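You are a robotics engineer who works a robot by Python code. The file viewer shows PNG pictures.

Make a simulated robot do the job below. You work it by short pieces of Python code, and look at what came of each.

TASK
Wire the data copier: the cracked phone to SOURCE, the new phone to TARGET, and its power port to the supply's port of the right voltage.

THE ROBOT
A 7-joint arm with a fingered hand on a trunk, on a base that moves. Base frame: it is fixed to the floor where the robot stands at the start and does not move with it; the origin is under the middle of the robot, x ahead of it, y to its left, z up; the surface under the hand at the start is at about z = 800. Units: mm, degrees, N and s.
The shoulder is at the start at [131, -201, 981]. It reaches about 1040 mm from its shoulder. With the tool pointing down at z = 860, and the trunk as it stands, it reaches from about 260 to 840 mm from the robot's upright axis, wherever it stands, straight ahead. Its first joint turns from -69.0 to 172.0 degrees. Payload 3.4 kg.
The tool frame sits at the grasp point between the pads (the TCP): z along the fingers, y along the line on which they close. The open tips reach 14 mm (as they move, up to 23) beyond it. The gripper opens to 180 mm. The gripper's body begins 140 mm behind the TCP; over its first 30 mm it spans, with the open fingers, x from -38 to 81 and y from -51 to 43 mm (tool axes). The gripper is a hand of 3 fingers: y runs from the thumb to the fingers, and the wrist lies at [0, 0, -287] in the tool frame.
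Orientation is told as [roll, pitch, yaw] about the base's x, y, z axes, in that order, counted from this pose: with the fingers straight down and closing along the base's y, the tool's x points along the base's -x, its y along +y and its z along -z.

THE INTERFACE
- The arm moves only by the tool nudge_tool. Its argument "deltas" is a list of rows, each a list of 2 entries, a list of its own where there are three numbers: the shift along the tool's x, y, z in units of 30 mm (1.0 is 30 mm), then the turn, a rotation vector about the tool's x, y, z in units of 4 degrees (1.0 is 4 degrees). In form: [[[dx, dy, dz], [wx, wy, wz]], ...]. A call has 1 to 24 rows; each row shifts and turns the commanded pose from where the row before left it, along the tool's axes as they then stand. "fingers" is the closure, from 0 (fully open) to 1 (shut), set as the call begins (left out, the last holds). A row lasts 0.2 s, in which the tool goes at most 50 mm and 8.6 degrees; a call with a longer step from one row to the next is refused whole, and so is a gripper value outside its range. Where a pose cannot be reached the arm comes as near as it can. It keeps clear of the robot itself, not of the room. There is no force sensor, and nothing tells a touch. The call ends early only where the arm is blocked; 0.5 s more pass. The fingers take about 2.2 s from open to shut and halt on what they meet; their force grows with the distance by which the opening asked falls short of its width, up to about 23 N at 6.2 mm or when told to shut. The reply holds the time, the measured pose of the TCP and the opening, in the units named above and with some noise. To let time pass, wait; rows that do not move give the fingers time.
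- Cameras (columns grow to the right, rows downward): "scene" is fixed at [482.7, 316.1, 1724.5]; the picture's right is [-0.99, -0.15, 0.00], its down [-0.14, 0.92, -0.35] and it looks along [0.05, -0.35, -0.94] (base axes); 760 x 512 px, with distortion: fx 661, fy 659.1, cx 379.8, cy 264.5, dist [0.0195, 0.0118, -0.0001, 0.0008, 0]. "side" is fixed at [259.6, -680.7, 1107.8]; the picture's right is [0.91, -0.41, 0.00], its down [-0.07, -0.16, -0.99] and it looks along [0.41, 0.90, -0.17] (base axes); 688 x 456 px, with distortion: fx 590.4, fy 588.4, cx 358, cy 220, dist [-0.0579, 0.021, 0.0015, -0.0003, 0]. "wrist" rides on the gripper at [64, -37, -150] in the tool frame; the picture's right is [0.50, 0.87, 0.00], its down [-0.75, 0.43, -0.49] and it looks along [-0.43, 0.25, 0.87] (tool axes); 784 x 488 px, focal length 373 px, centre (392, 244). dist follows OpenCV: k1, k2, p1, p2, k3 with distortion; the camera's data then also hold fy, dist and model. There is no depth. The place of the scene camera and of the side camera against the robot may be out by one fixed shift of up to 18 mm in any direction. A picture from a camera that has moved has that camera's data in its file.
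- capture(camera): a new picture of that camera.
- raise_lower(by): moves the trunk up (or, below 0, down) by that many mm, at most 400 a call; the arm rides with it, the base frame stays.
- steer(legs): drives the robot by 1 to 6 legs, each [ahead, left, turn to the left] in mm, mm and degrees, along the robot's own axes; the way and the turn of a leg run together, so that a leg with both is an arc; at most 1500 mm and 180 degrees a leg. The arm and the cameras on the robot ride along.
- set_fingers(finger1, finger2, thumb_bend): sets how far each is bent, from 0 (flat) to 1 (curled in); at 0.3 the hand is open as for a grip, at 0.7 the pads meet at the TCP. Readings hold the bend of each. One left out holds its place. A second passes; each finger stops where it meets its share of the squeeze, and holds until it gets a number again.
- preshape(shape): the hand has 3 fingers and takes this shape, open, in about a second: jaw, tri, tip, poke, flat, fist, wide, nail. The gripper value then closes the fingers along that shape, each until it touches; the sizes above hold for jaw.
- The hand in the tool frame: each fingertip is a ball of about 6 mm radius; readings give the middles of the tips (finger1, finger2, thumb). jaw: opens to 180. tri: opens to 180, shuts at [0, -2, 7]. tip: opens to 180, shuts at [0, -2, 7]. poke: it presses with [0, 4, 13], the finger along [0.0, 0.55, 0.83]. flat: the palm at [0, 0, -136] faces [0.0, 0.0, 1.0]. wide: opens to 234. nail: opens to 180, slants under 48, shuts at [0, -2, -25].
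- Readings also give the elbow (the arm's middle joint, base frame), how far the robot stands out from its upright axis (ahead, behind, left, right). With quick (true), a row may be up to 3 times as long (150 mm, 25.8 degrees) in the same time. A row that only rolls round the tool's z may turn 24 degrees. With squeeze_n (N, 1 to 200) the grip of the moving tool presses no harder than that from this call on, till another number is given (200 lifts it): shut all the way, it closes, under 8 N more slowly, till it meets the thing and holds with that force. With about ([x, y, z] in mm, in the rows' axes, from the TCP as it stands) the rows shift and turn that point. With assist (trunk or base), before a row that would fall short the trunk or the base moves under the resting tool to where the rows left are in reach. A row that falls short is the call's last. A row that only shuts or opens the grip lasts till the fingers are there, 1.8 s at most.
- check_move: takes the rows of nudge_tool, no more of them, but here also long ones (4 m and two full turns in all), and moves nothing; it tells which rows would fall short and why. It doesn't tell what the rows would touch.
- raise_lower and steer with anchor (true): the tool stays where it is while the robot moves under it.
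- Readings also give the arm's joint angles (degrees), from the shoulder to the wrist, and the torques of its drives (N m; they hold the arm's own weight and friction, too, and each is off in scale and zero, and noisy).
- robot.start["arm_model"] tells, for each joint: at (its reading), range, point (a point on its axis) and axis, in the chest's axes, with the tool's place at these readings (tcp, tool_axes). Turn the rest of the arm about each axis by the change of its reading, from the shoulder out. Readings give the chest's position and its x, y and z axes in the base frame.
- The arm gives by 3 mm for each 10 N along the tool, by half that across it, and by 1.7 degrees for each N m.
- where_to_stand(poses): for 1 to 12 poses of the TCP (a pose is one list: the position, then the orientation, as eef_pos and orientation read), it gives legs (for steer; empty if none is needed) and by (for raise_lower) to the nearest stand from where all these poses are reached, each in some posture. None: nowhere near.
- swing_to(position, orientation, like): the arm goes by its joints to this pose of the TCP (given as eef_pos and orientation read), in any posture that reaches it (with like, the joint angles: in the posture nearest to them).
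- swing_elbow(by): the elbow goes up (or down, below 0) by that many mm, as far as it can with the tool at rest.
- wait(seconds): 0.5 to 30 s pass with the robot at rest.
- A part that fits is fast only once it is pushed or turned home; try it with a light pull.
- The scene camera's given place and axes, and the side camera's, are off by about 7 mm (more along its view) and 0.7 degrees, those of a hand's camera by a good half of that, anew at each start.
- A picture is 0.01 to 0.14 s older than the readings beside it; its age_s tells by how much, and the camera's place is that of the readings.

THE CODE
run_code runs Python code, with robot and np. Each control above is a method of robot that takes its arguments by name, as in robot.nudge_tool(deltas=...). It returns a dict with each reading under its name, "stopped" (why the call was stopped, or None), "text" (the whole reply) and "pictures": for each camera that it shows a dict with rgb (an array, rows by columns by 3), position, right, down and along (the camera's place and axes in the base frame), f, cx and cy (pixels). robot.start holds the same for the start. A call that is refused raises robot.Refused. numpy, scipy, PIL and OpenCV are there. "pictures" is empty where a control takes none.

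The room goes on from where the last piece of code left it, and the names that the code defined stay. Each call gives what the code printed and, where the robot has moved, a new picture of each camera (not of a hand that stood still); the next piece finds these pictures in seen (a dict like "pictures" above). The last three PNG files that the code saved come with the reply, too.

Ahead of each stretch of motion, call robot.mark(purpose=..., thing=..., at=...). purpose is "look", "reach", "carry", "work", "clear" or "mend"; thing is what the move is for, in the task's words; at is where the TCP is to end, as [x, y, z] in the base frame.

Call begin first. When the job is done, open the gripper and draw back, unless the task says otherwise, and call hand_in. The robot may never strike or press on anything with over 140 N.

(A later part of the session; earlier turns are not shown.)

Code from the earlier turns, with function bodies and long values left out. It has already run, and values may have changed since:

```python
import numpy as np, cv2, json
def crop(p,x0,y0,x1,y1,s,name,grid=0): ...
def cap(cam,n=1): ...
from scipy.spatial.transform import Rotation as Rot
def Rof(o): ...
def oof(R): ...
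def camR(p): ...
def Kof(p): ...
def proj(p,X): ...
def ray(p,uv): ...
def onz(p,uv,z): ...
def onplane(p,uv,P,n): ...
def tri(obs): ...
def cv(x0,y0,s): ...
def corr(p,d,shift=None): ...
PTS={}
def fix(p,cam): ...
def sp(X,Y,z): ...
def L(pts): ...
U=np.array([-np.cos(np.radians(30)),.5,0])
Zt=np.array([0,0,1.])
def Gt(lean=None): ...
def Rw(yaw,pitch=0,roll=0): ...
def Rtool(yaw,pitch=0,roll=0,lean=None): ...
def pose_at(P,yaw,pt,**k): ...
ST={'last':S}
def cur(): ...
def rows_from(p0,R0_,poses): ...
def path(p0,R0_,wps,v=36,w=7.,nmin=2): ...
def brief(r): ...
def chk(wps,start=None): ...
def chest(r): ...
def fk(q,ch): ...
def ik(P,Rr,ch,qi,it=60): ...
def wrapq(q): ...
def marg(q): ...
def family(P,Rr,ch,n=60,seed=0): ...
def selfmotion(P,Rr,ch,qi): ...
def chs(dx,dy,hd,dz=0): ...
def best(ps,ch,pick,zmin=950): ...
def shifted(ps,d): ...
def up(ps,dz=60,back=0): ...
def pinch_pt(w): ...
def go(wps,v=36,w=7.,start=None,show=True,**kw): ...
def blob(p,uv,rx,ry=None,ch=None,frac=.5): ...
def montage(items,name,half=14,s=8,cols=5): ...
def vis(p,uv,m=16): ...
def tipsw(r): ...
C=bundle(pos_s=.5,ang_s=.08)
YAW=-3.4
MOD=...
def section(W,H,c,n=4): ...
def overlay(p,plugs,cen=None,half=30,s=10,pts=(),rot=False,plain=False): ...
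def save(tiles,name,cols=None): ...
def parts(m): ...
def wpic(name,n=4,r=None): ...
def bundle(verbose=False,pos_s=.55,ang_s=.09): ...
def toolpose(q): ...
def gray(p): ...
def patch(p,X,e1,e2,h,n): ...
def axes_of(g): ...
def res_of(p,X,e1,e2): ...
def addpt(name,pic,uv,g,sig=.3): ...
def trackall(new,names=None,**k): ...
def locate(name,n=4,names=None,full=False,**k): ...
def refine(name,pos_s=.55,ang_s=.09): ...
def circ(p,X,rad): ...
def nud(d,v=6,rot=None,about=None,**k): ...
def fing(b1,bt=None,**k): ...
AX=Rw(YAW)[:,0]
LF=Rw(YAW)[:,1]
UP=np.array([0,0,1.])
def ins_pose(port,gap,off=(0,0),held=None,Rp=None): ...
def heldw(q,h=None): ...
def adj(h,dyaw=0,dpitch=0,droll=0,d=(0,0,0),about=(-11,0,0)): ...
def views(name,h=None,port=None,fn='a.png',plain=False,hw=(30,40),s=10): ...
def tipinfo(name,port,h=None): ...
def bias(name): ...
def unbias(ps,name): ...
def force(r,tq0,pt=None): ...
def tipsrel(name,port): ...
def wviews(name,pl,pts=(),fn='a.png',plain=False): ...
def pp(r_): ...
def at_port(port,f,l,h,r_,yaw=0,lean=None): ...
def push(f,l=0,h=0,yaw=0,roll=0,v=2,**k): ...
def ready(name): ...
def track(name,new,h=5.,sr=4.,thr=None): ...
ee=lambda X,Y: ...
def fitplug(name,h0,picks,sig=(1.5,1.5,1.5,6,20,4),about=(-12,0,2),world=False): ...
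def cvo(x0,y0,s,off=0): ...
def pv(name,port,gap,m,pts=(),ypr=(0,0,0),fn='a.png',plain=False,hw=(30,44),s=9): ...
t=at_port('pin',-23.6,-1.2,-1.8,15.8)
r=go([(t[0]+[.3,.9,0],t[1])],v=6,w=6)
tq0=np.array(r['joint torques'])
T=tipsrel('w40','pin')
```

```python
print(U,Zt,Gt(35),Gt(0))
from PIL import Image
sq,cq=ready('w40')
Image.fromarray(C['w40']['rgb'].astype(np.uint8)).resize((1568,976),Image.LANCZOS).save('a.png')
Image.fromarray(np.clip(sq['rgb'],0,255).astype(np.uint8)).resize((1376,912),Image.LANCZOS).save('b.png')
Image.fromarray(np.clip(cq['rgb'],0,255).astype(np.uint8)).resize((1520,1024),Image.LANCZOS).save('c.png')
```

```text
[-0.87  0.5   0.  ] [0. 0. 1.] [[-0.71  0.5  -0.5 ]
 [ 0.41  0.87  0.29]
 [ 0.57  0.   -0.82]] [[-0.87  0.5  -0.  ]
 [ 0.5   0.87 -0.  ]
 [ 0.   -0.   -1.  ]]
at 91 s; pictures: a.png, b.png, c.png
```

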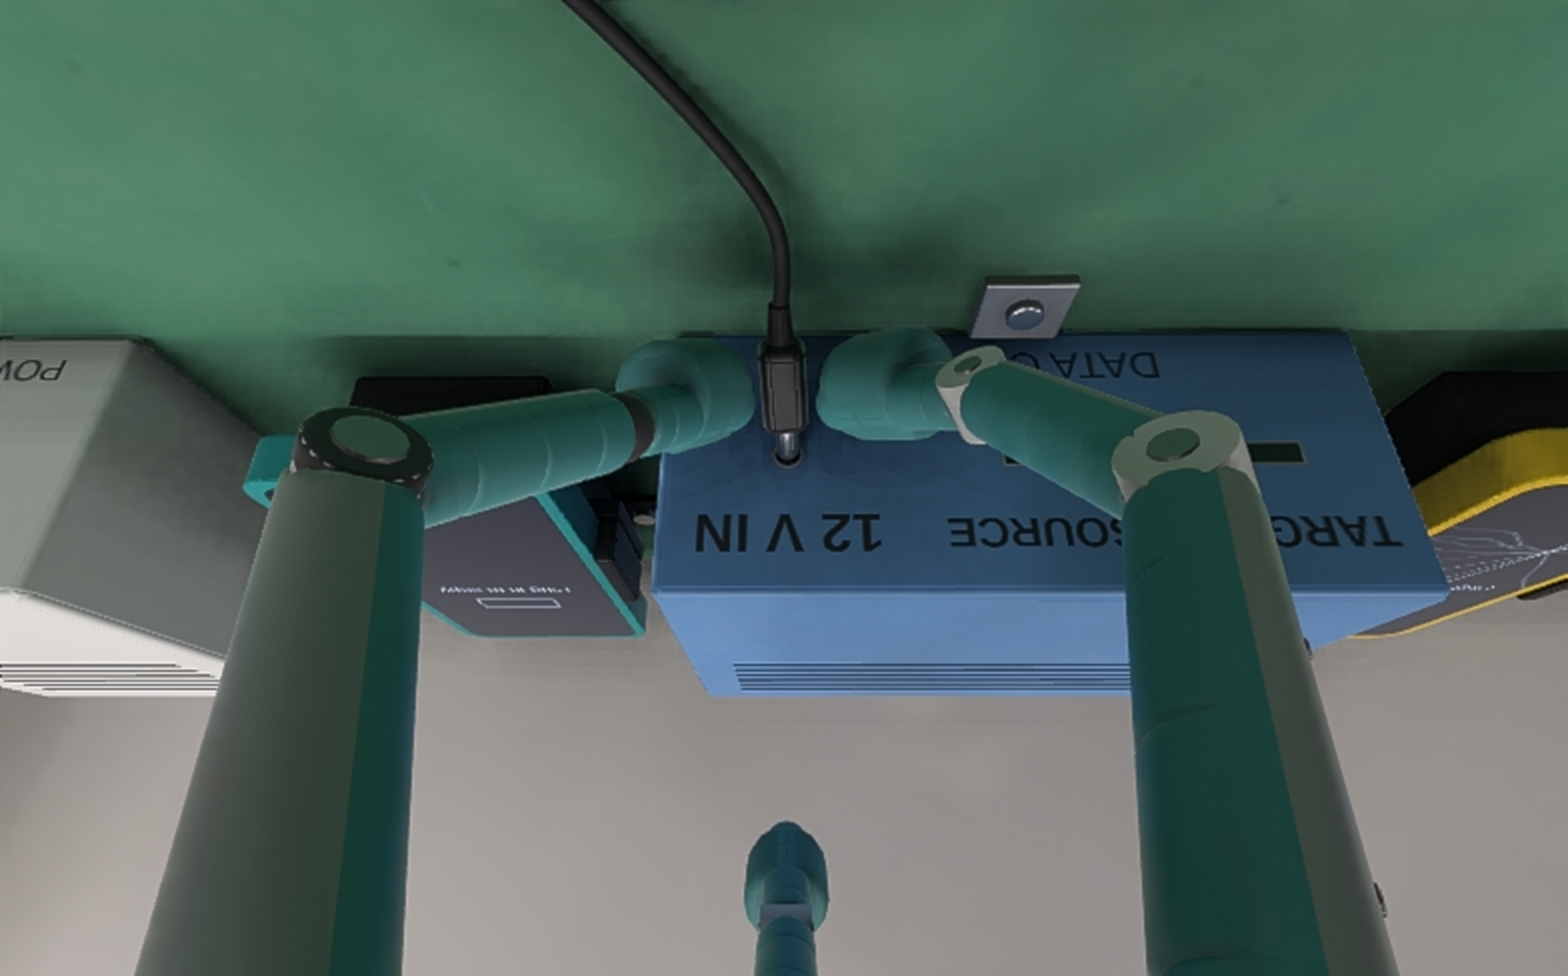

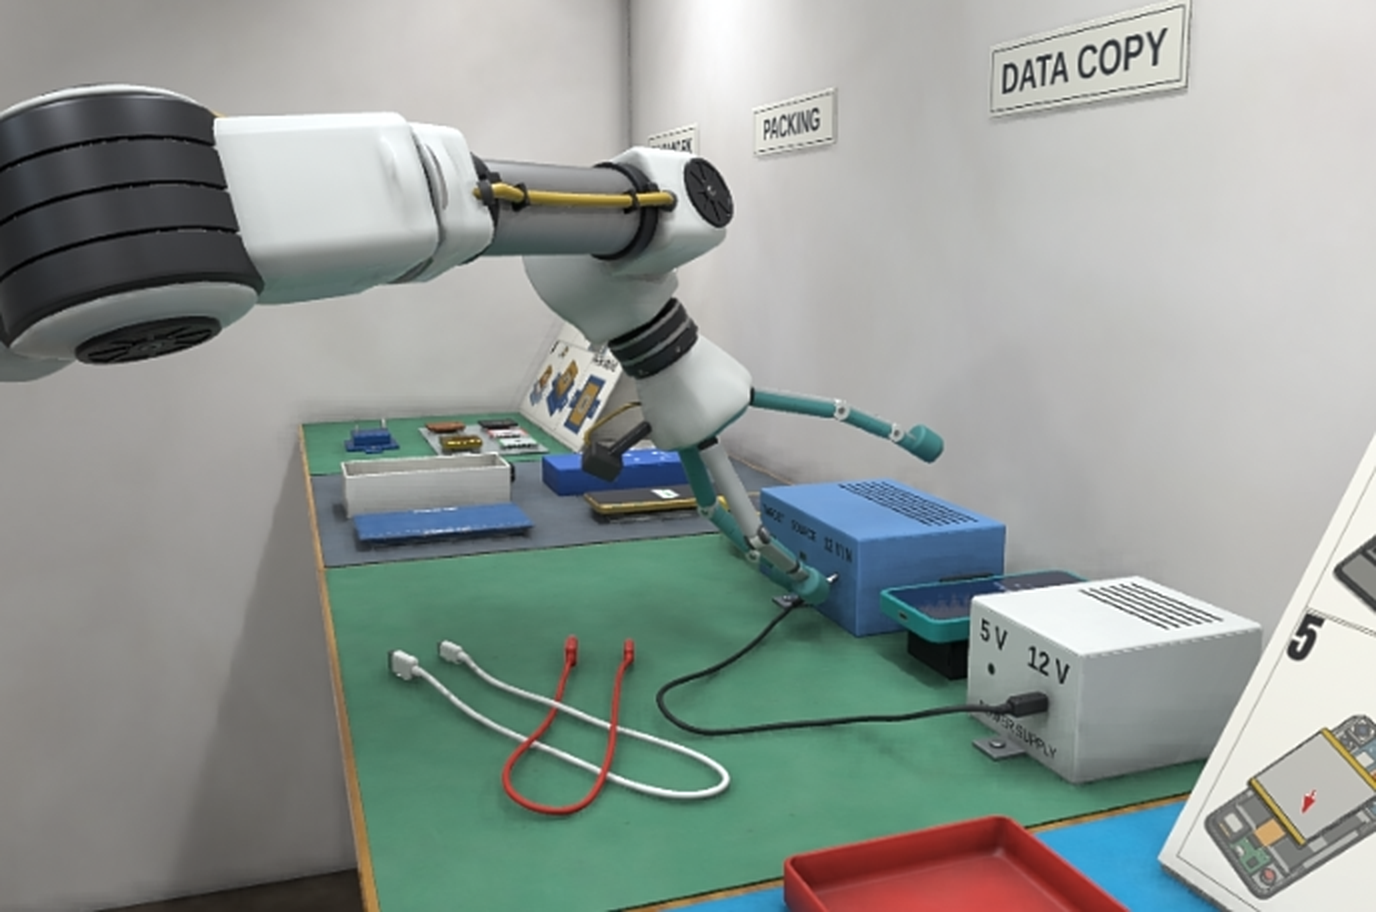

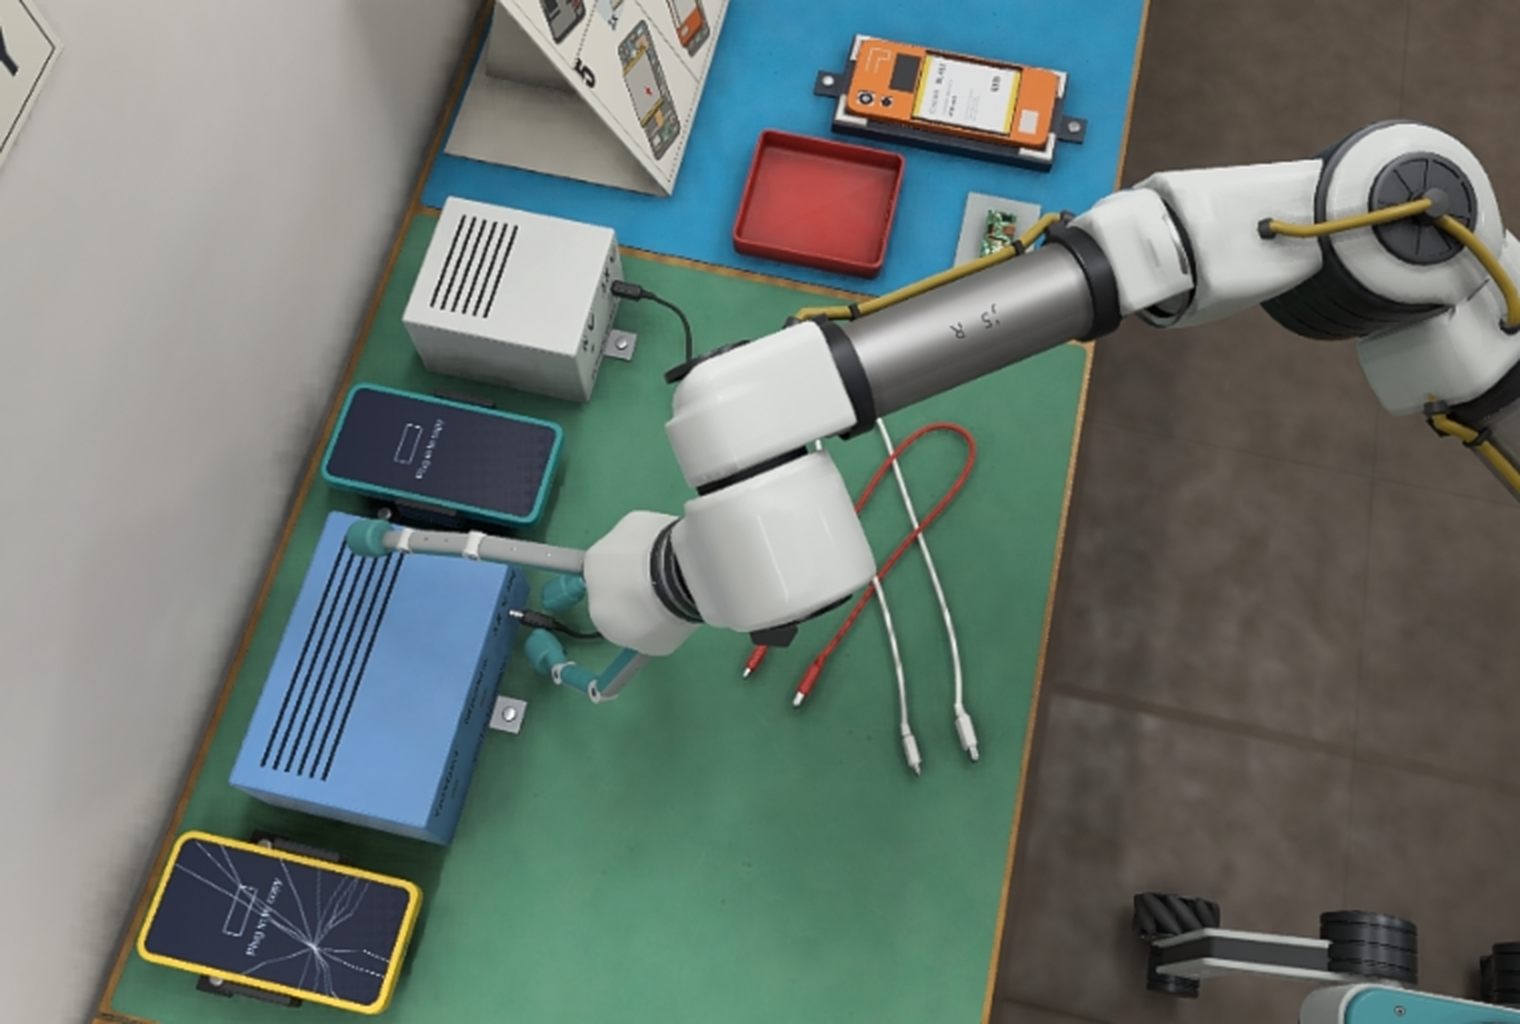

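```python
m=MOD['barrel']
Rp=Rw(YAW,-30,0)
pl=(PTS['pin']+AX*1.0-Rp[:,0]*m['sl'],Rp,m)
wviews('w40',pl,[PTS['pin']],fn='a.png'); wviews('w40',pl,[PTS['pin']],fn='b.png',plain=True)
print(ST['last']['text'])
```

```text
clock: 91.3
eef_pos: [674.8, 73.8, 850.8]
orientation: [19.3, -29.6, -38.8]
grip_width: 11.4
shape: fingers
bend: [0.66, 0.08, 0.66]
fingertips: [[14.3, 7.3, 7.1], [-109.7, 63.8, -8.4], [-0.4, -14.9, 6.5]]
joint angles: [137.2, 38.5, -111.4, 75.6, -93.0, 62.8, 162.7]
joint torques: [23.81, -2.61, 9.13, -4.25, 0.37, -0.3, -0.09]
elbow: [225.2, -131.9, 1106.7]
joints allow a turn about the tool's z of: [10.0, -330.0]
trunk travel left (down, up): [-94.0, 448.0]
robot x, y, heading: [-202.0, 285.7, -0.1]
stands out: [984.0, 273.0, 260.0, 504.0]
chest position: [-82.1, 280.9, 986.9]
chest axes: [[0.9249, 0.0015, -0.3803], [0.0001, 1.0, 0.0042], [0.3803, -0.0039, 0.9249]]
at 91 s; pictures: a.png, b.png
```

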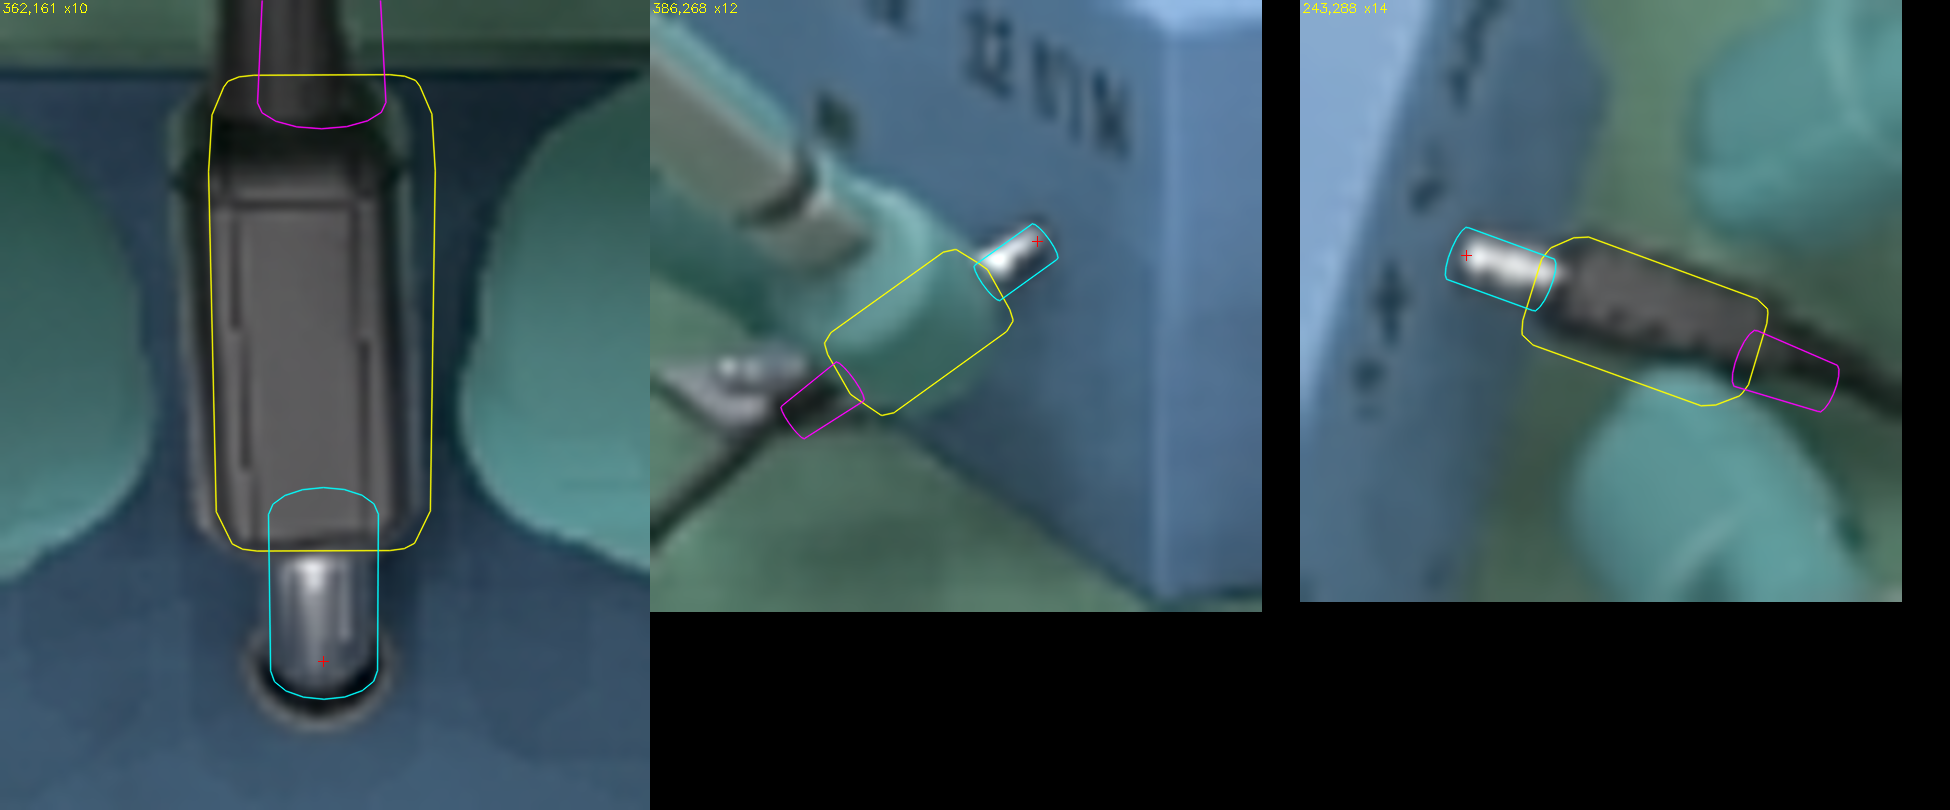

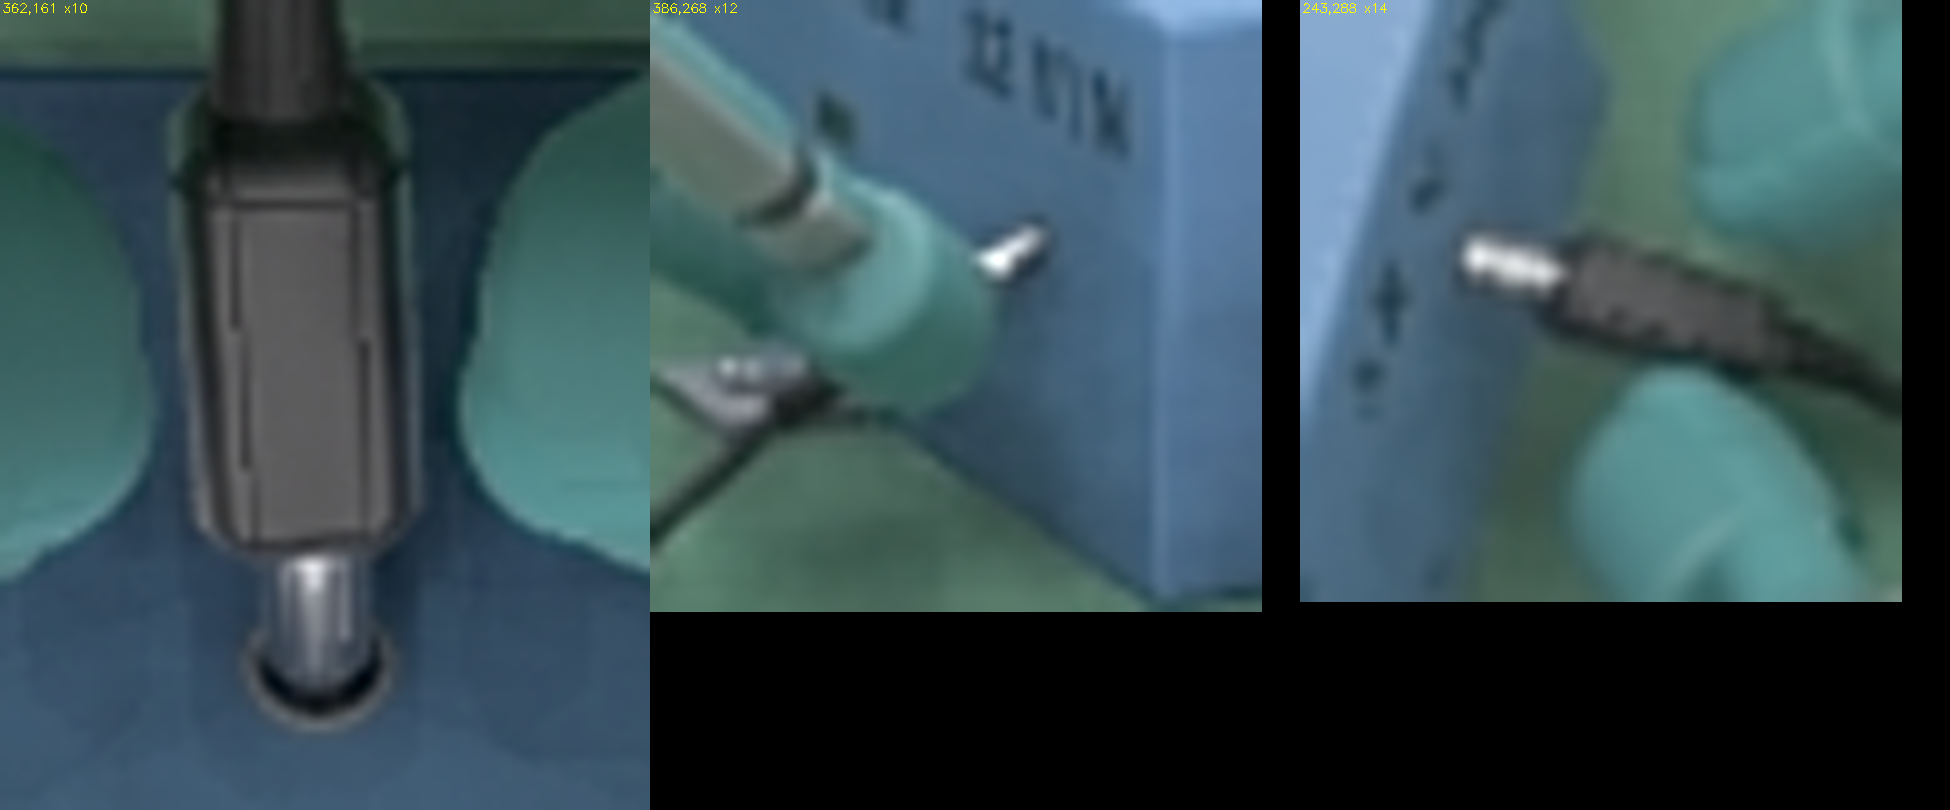

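```python
Rp=Rw(YAW+2.7,-29,0); tip=PTS['pin']+AX*0.7-LF*0.1
plD=(tip-Rp[:,0]*m['sl'],Rp,m)
wviews('w40',plD,[PTS['pin']],fn='a.png')
G=tip-Rp[:,0]*24.0
print((G-PTS['pin'])@Rw(YAW))
print('bias',bias('w40')[0],np.degrees(Rot.from_matrix(bias('w40')[1]).as_rotvec()))
print('hand yaw etc', Rot.from_matrix(Rw(YAW).T@toolpose(C['w40'])[1]@Gt(35)).as_euler('ZYX',degrees=True))
tipsrel('w40','pin')
for ln in (45,50):
    a=unbias(pose_at(G,YAW,pp(12.),lean=ln),'w40')
    b=unbias(at_port('pin',-22,0,0,12.,lean=ln-29),'w40')
    chk([a,b],ST['cmd'])
```

```text
[-20.27  -1.09 -11.64]
bias [ 1.72  0.26 -1.26] [-0.06 -0.22  0.15]
hand yaw etc [-0.15  0.22  0.04]
tips rel port [[-25.8, 12.8, -0.9], [-24.9, -13.7, 0.5]]
every row is in reach
fingertips at the last pose, as now bent (base frame): [[674.0, 88.0, 839.0], [800.0, 68.0, 891.0], [674.0, 62.0, 840.0]]
every row is in reach
fingertips at the last pose, as now bent (base frame): [[674.0, 88.0, 839.0], [795.0, 68.0, 902.0], [674.0, 61.0, 839.0]]
at 91 s; pictures: scene, wrist, side, a.png
```

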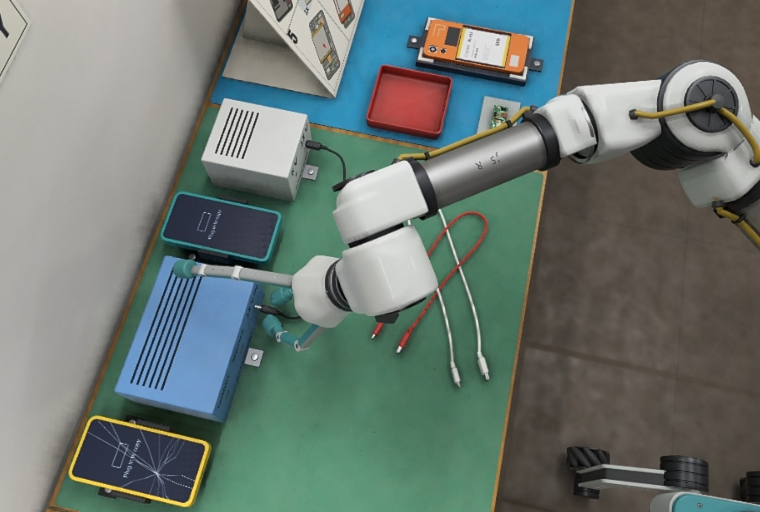

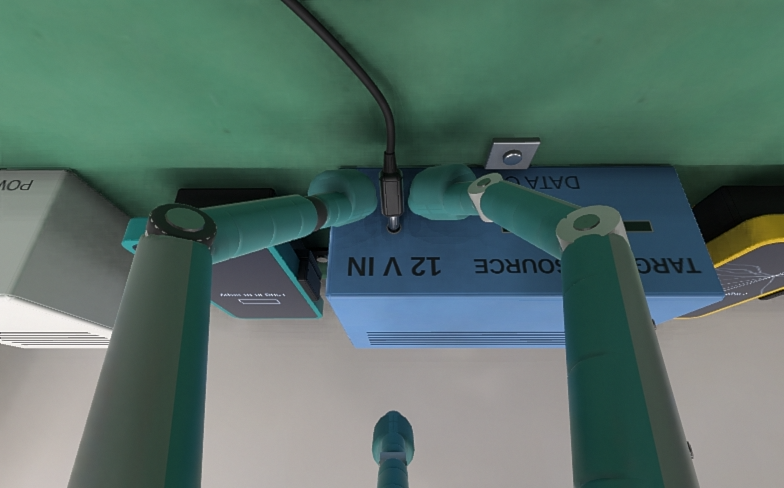

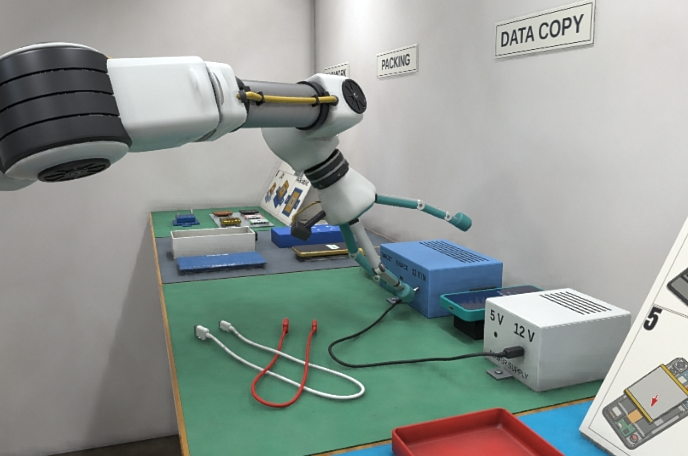

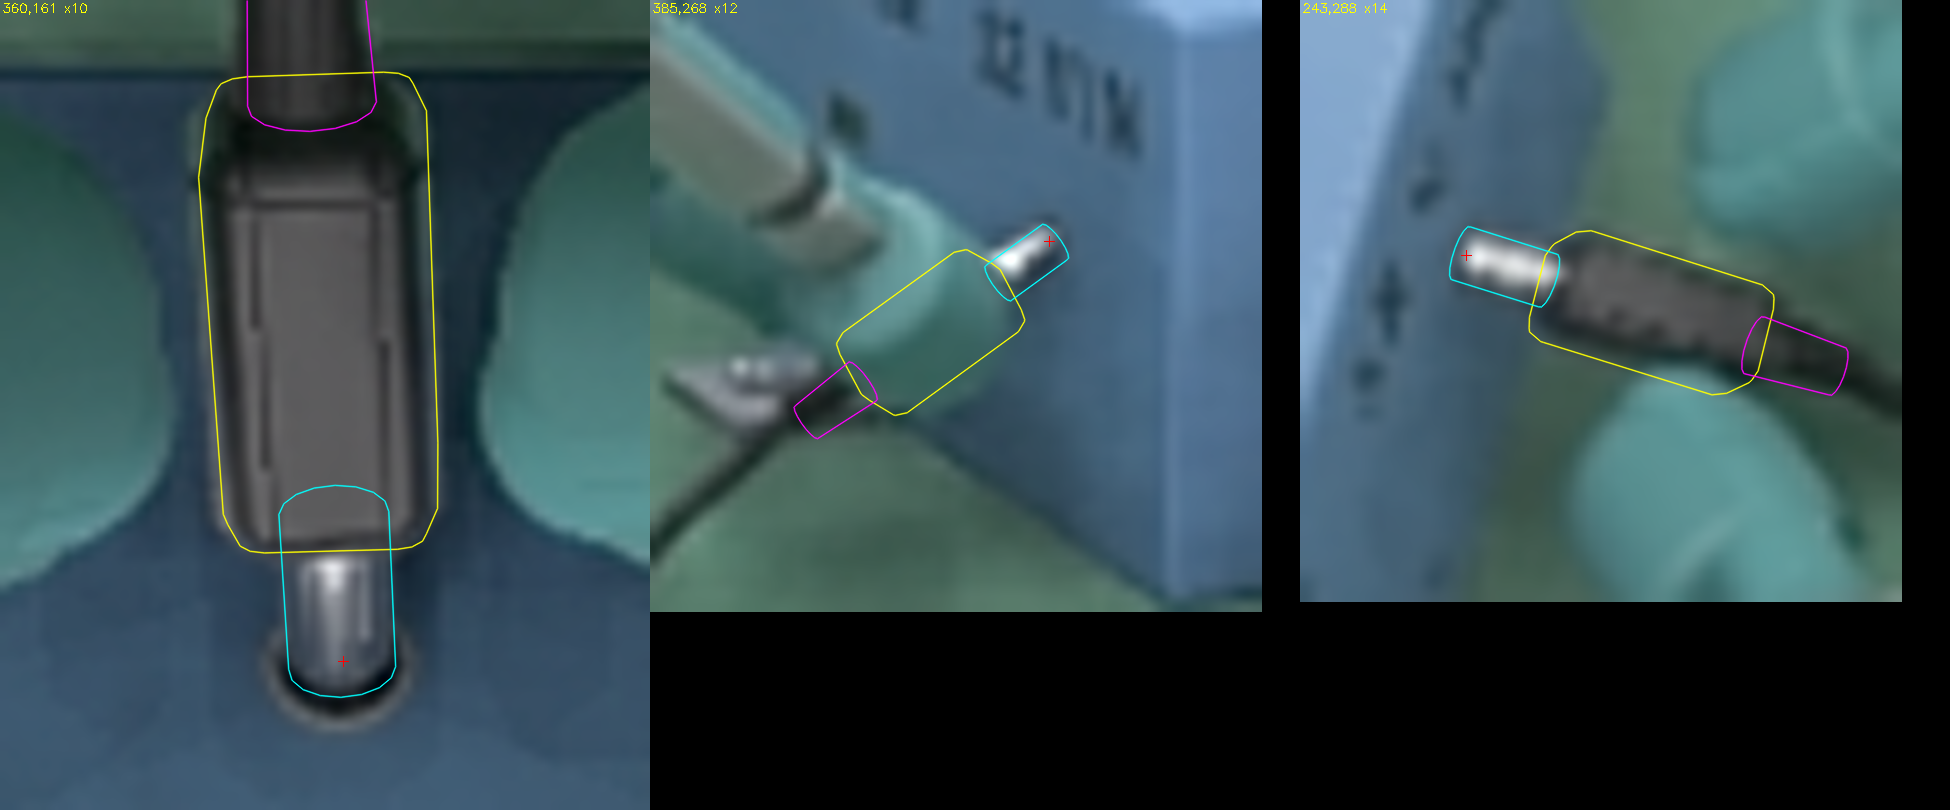

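```python
G=tip-Rp[:,0]*24.0-LF*0.2
a=unbias(pose_at(G,YAW,pp(12.),lean=50),'w40')
robot.mark(purpose='mend',thing='power cable plug at the copier',at=a[0].tolist())
r=go([a],v=5,w=3.)
locate('w41'); T=tipsrel('w41','pin')
print('tips in plug frame',((T-plD[0])@plD[1]).round(1))
wviews('w41',plD,list(T),fn='a.png')
```

```text
rows 8 err [ 0.04 -0.38 -2.09] [ 0.3   0.34 -0.15]
{'stopped': None, 'clock': 94.2, 'eef_pos': [676.2, 74.2, 834.9], 'orientation': [30.9, -41.3, -45.4], 'bend': [0.66, 0.08, 0.66], 'fingertips': [[14.3, 7.3, 7.1], [-109.7, 63.8, -8.4], [-0.4, -14.9, 6.5]], 'joint angles': [114.9, 47.3, -81.3, 92.3, -126.2, 67.7, 172.9], 'joint torques': [22.85, -0.99, 10.01, -0.81, -0.04, -0.26, 0.01], 'elbow': [215.3, -177.3, 999.2]}
w41 [('ptgt', 0.99, [-0.5, -0.3]), ('cV', 0.99, [-0.1, -0.8]), ('c12', 0.98, [-0.1, -0.8]), ('cCE', 0.99, [-0.1, -0.6]), ('cDA', 0.96, [0.1, -0.6]), ('cAR', 0.99, [0.2, -0.3])]
cost 10.1 n 6
w41 tool [675.12  73.61 836.28] minus cmd [-1.04 -0.98 -0.72] [ 0.19  0.34 -0.05]
tips rel port [[-21.4, 11.5, -15.6], [-20.8, -15.0, -14.0]]
tips in plug frame [[-17.2  12.7  -3.2]
 [-17.  -13.9  -1.5]]
at 94 s; pictures: scene, wrist, side, a.png
```

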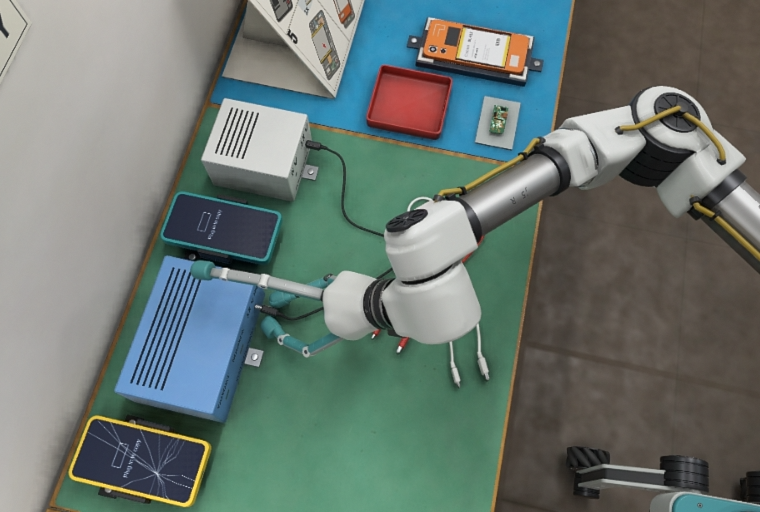

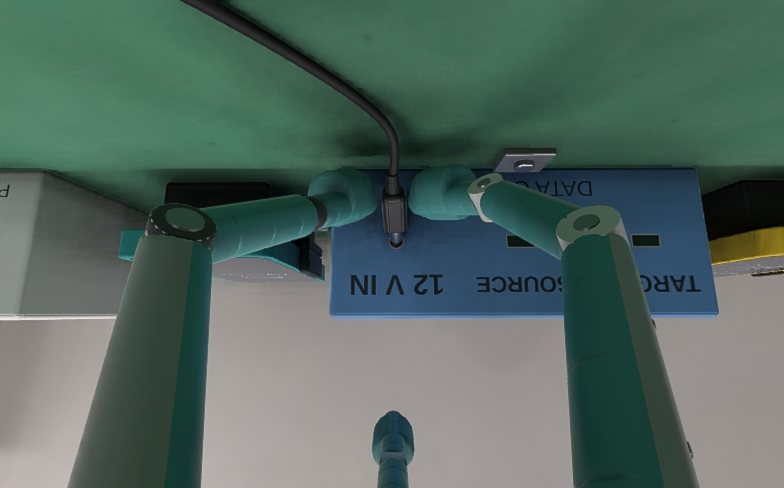

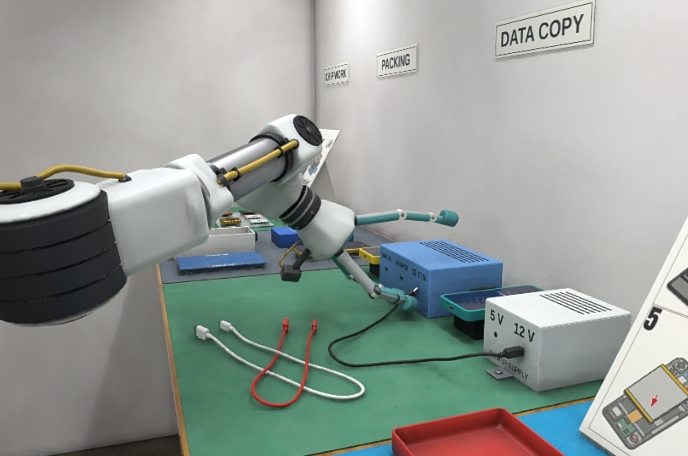

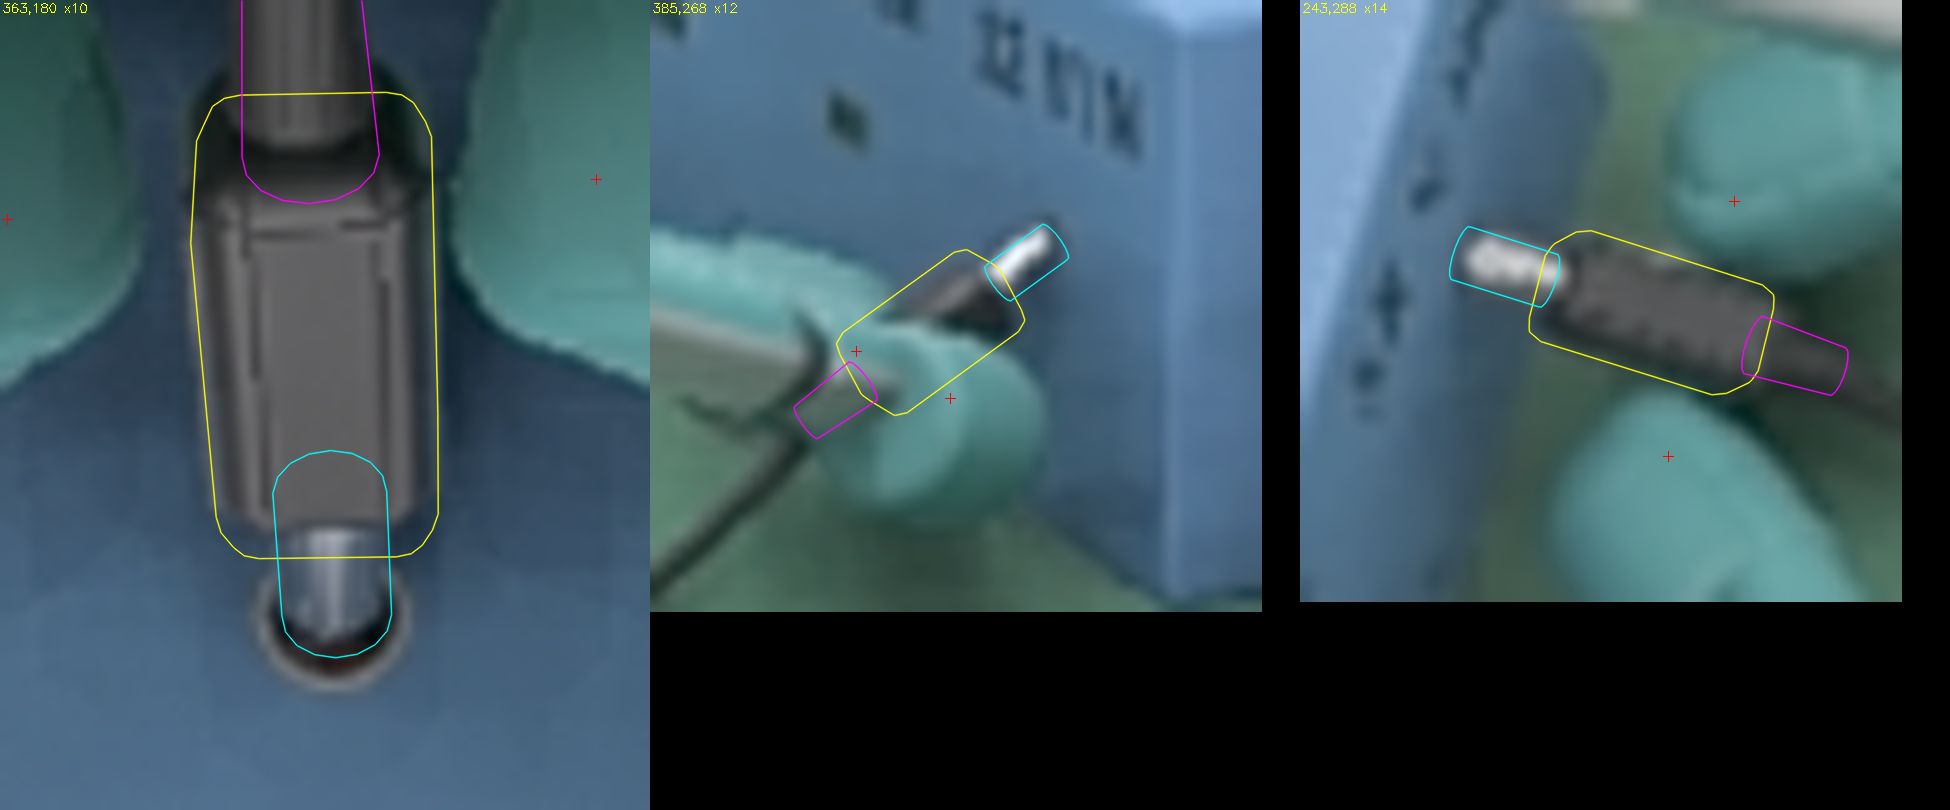

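```python
r=fing(0.686)
locate('w42'); T=tipsrel('w42','pin')
Rp=Rw(YAW+2.7,-32,0); tip=PTS['pin']+AX*0.5-LF*0.1-UP*.3
plD=(tip-Rp[:,0]*m['sl'],Rp,m)
print('tips in plug frame',((T-plD[0])@plD[1]).round(1))
wviews('w42',plD,list(T)+[PTS['pin']],fn='a.png')
```

```text
bend [0.68, 0.08, 0.68] tips [[9.5, 6.3, 8.1], [-0.3, -11.6, 6.6]] centres 20.46 tq [25.16, -0.82, 11.34, -1.7, -0.51, -0.6, -0.06] None
w42 [('ptgt', 1.0, [-1.2, 0.7]), ('cV', 0.99, [-0.2, 0.1]), ('c12', 0.99, [-0.2, 0.1]), ('cCE', 0.99, [-0.4, 0.3]), ('cDA', 0.97, [-0.4, 0.5]), ('cAR', 0.99, [-0.4, 0.6])]
cost 11.7 n 6
w42 tool [675.16  73.97 836.62] minus cmd [-1.01 -0.61 -0.38] [ 0.11  0.42 -0.03]
tips rel port [[-18.3, 8.6, -13.1], [-19.7, -11.8, -12.5]]
tips in plug frame [[-13.2   9.6  -1.2]
 [-14.9 -10.7   0.6]]
at 96 s; pictures: scene, wrist, side, a.png
```

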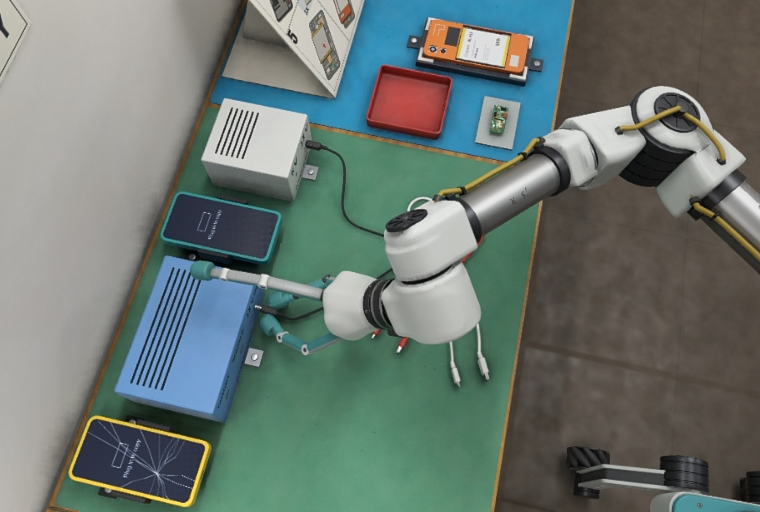

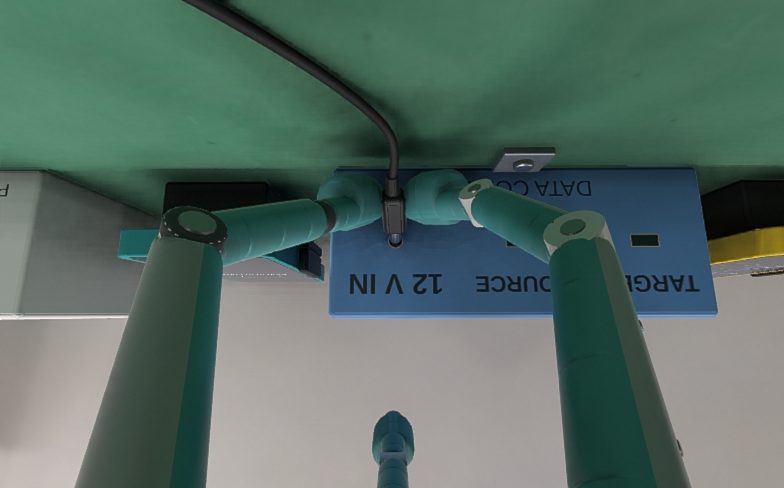

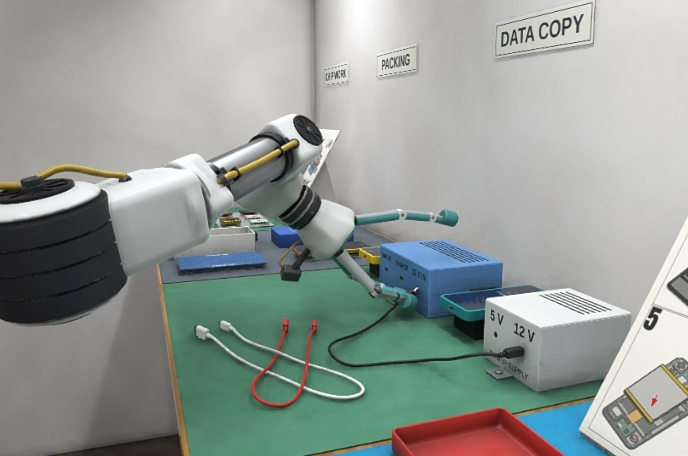

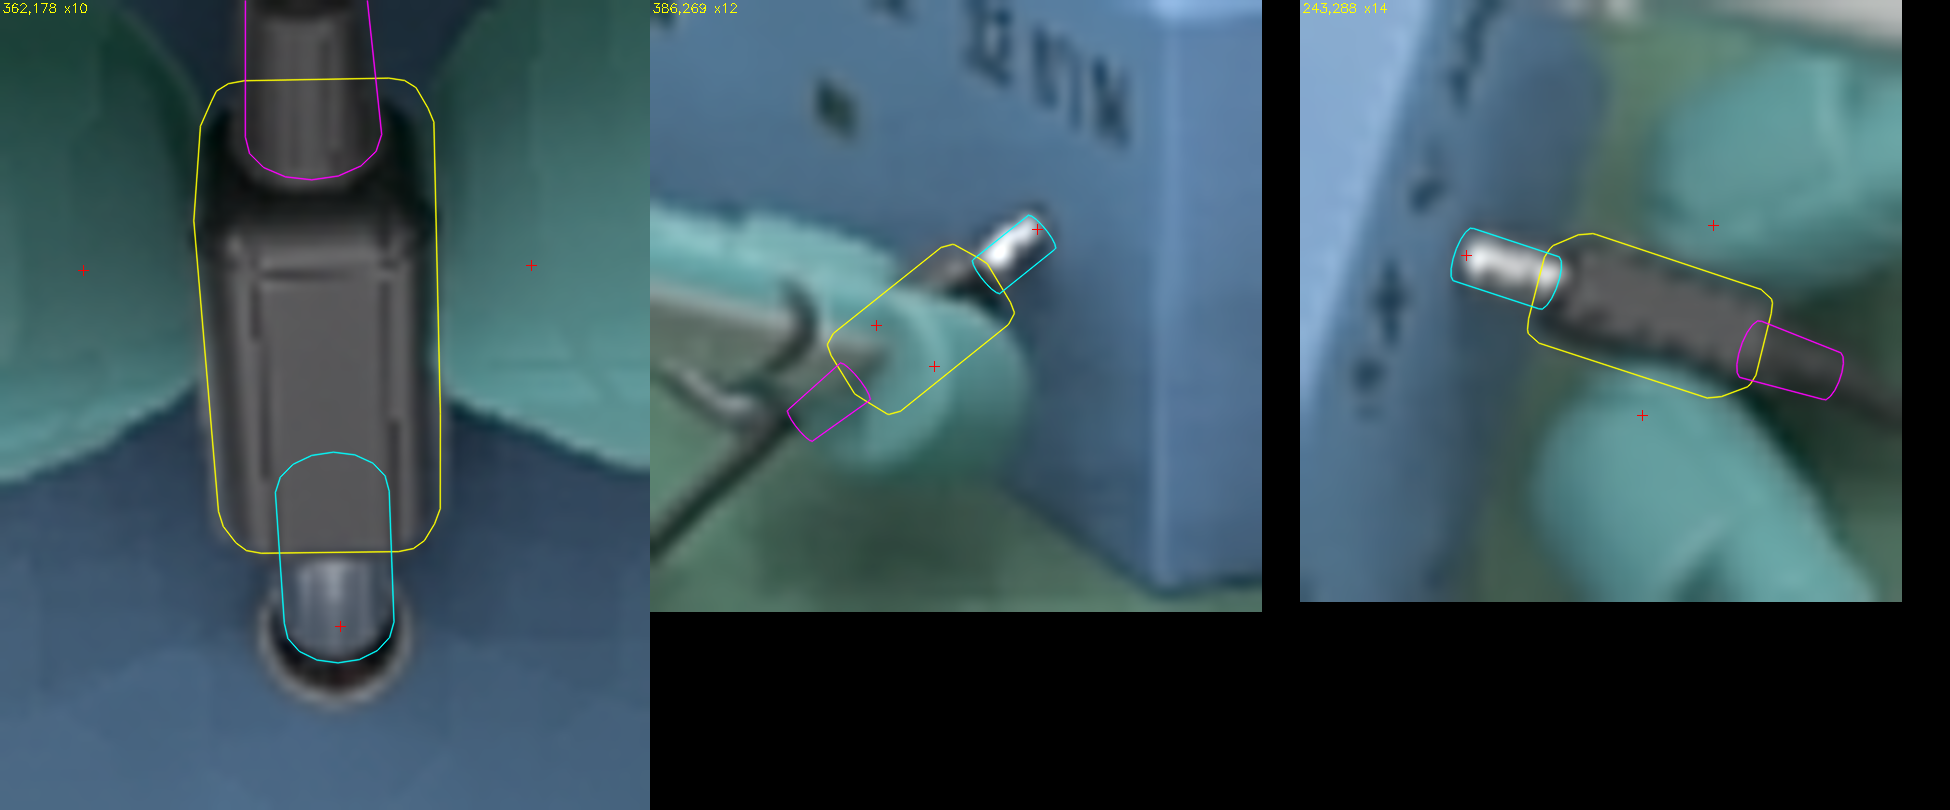

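```python
Rp=Rw(YAW+2.5,-31,0); tip=PTS['pin']+AX*0.7-LF*0.1-UP*.2
plD=(tip-Rp[:,0]*m['sl'],Rp,m)
P,R=toolpose(C['w42']); HELD=(R.T@(plD[0]-P),R.T@plD[1],m)
b=bias('w42')
wps=[]
for s in (.25,.5,.75,1.):
    q=ins_pose('pin',-0.7,off=(0,0),Rp=Rw(YAW+2.5*(1-s),-31*(1-s),0))
    wps.append((q[0]+b[0]+s*np.array([.2,-.2,0]),b[1]@q[1]))
chk(wps,ST['cmd'])
robot.mark(purpose='mend',thing='power cable plug at the copier',at=wps[-1][0].tolist())
r=go(wps,v=4,w=3.)
locate('w43'); T=tipsrel('w43','pin'); tipinfo('w43','pin')
views('w43',port='pin')
```

```text
every row is in reach
fingertips at the last pose, as now bent (base frame): [[676.0, 84.0, 840.0], [795.0, 64.0, 899.0], [674.0, 64.0, 841.0]]
rows 13 err [ 1.87 -0.97 -0.54] [ 0.1   0.1  -0.13]
{'stopped': None, 'clock': 99.0, 'eef_pos': [679.4, 74.4, 848.5], 'orientation': [8.8, -17.1, -36.7], 'bend': [0.68, 0.08, 0.68], 'fingertips': [[10.6, 6.0, 6.8], [-109.7, 63.8, -8.4], [-0.3, -11.6, 6.6]], 'joint angles': [120.5, 29.4, -78.8, 53.1, -103.8, 90.1, 147.7], 'joint torques': [28.67, -1.03, 7.54, -0.47, 0.33, -0.42, -0.05], 'elbow': [274.1, -77.6, 1036.6]}
w43 [('ptgt', 0.99, [-0.5, 0.3]), ('cV', 0.98, [-0.1, 0.1]), ('c12', 0.98, [-0.3, 0.1]), ('cCE', 0.98, [-0.7, 0.1]), ('cDA', 0.96, [-1.0, 0.6]), ('cET', 0.98, [-1.2, 0.3]), ('cAR', 0.98, [-1.4, 0.3])]
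cost 14.7 n 7
w43 tool [677.43  74.64 849.36] minus cmd [-0.1  -0.73  0.32] [ 0.17  0.09 -0.06]
tips rel port [[-22.2, 9.7, 0.0], [-22.4, -11.0, 0.8]]
tip: gap -1.87 left -0.25 up 0.82 ypr [-0.03 -0.32  0.08]
at 99 s; pictures: scene, wrist, side, a.png
```

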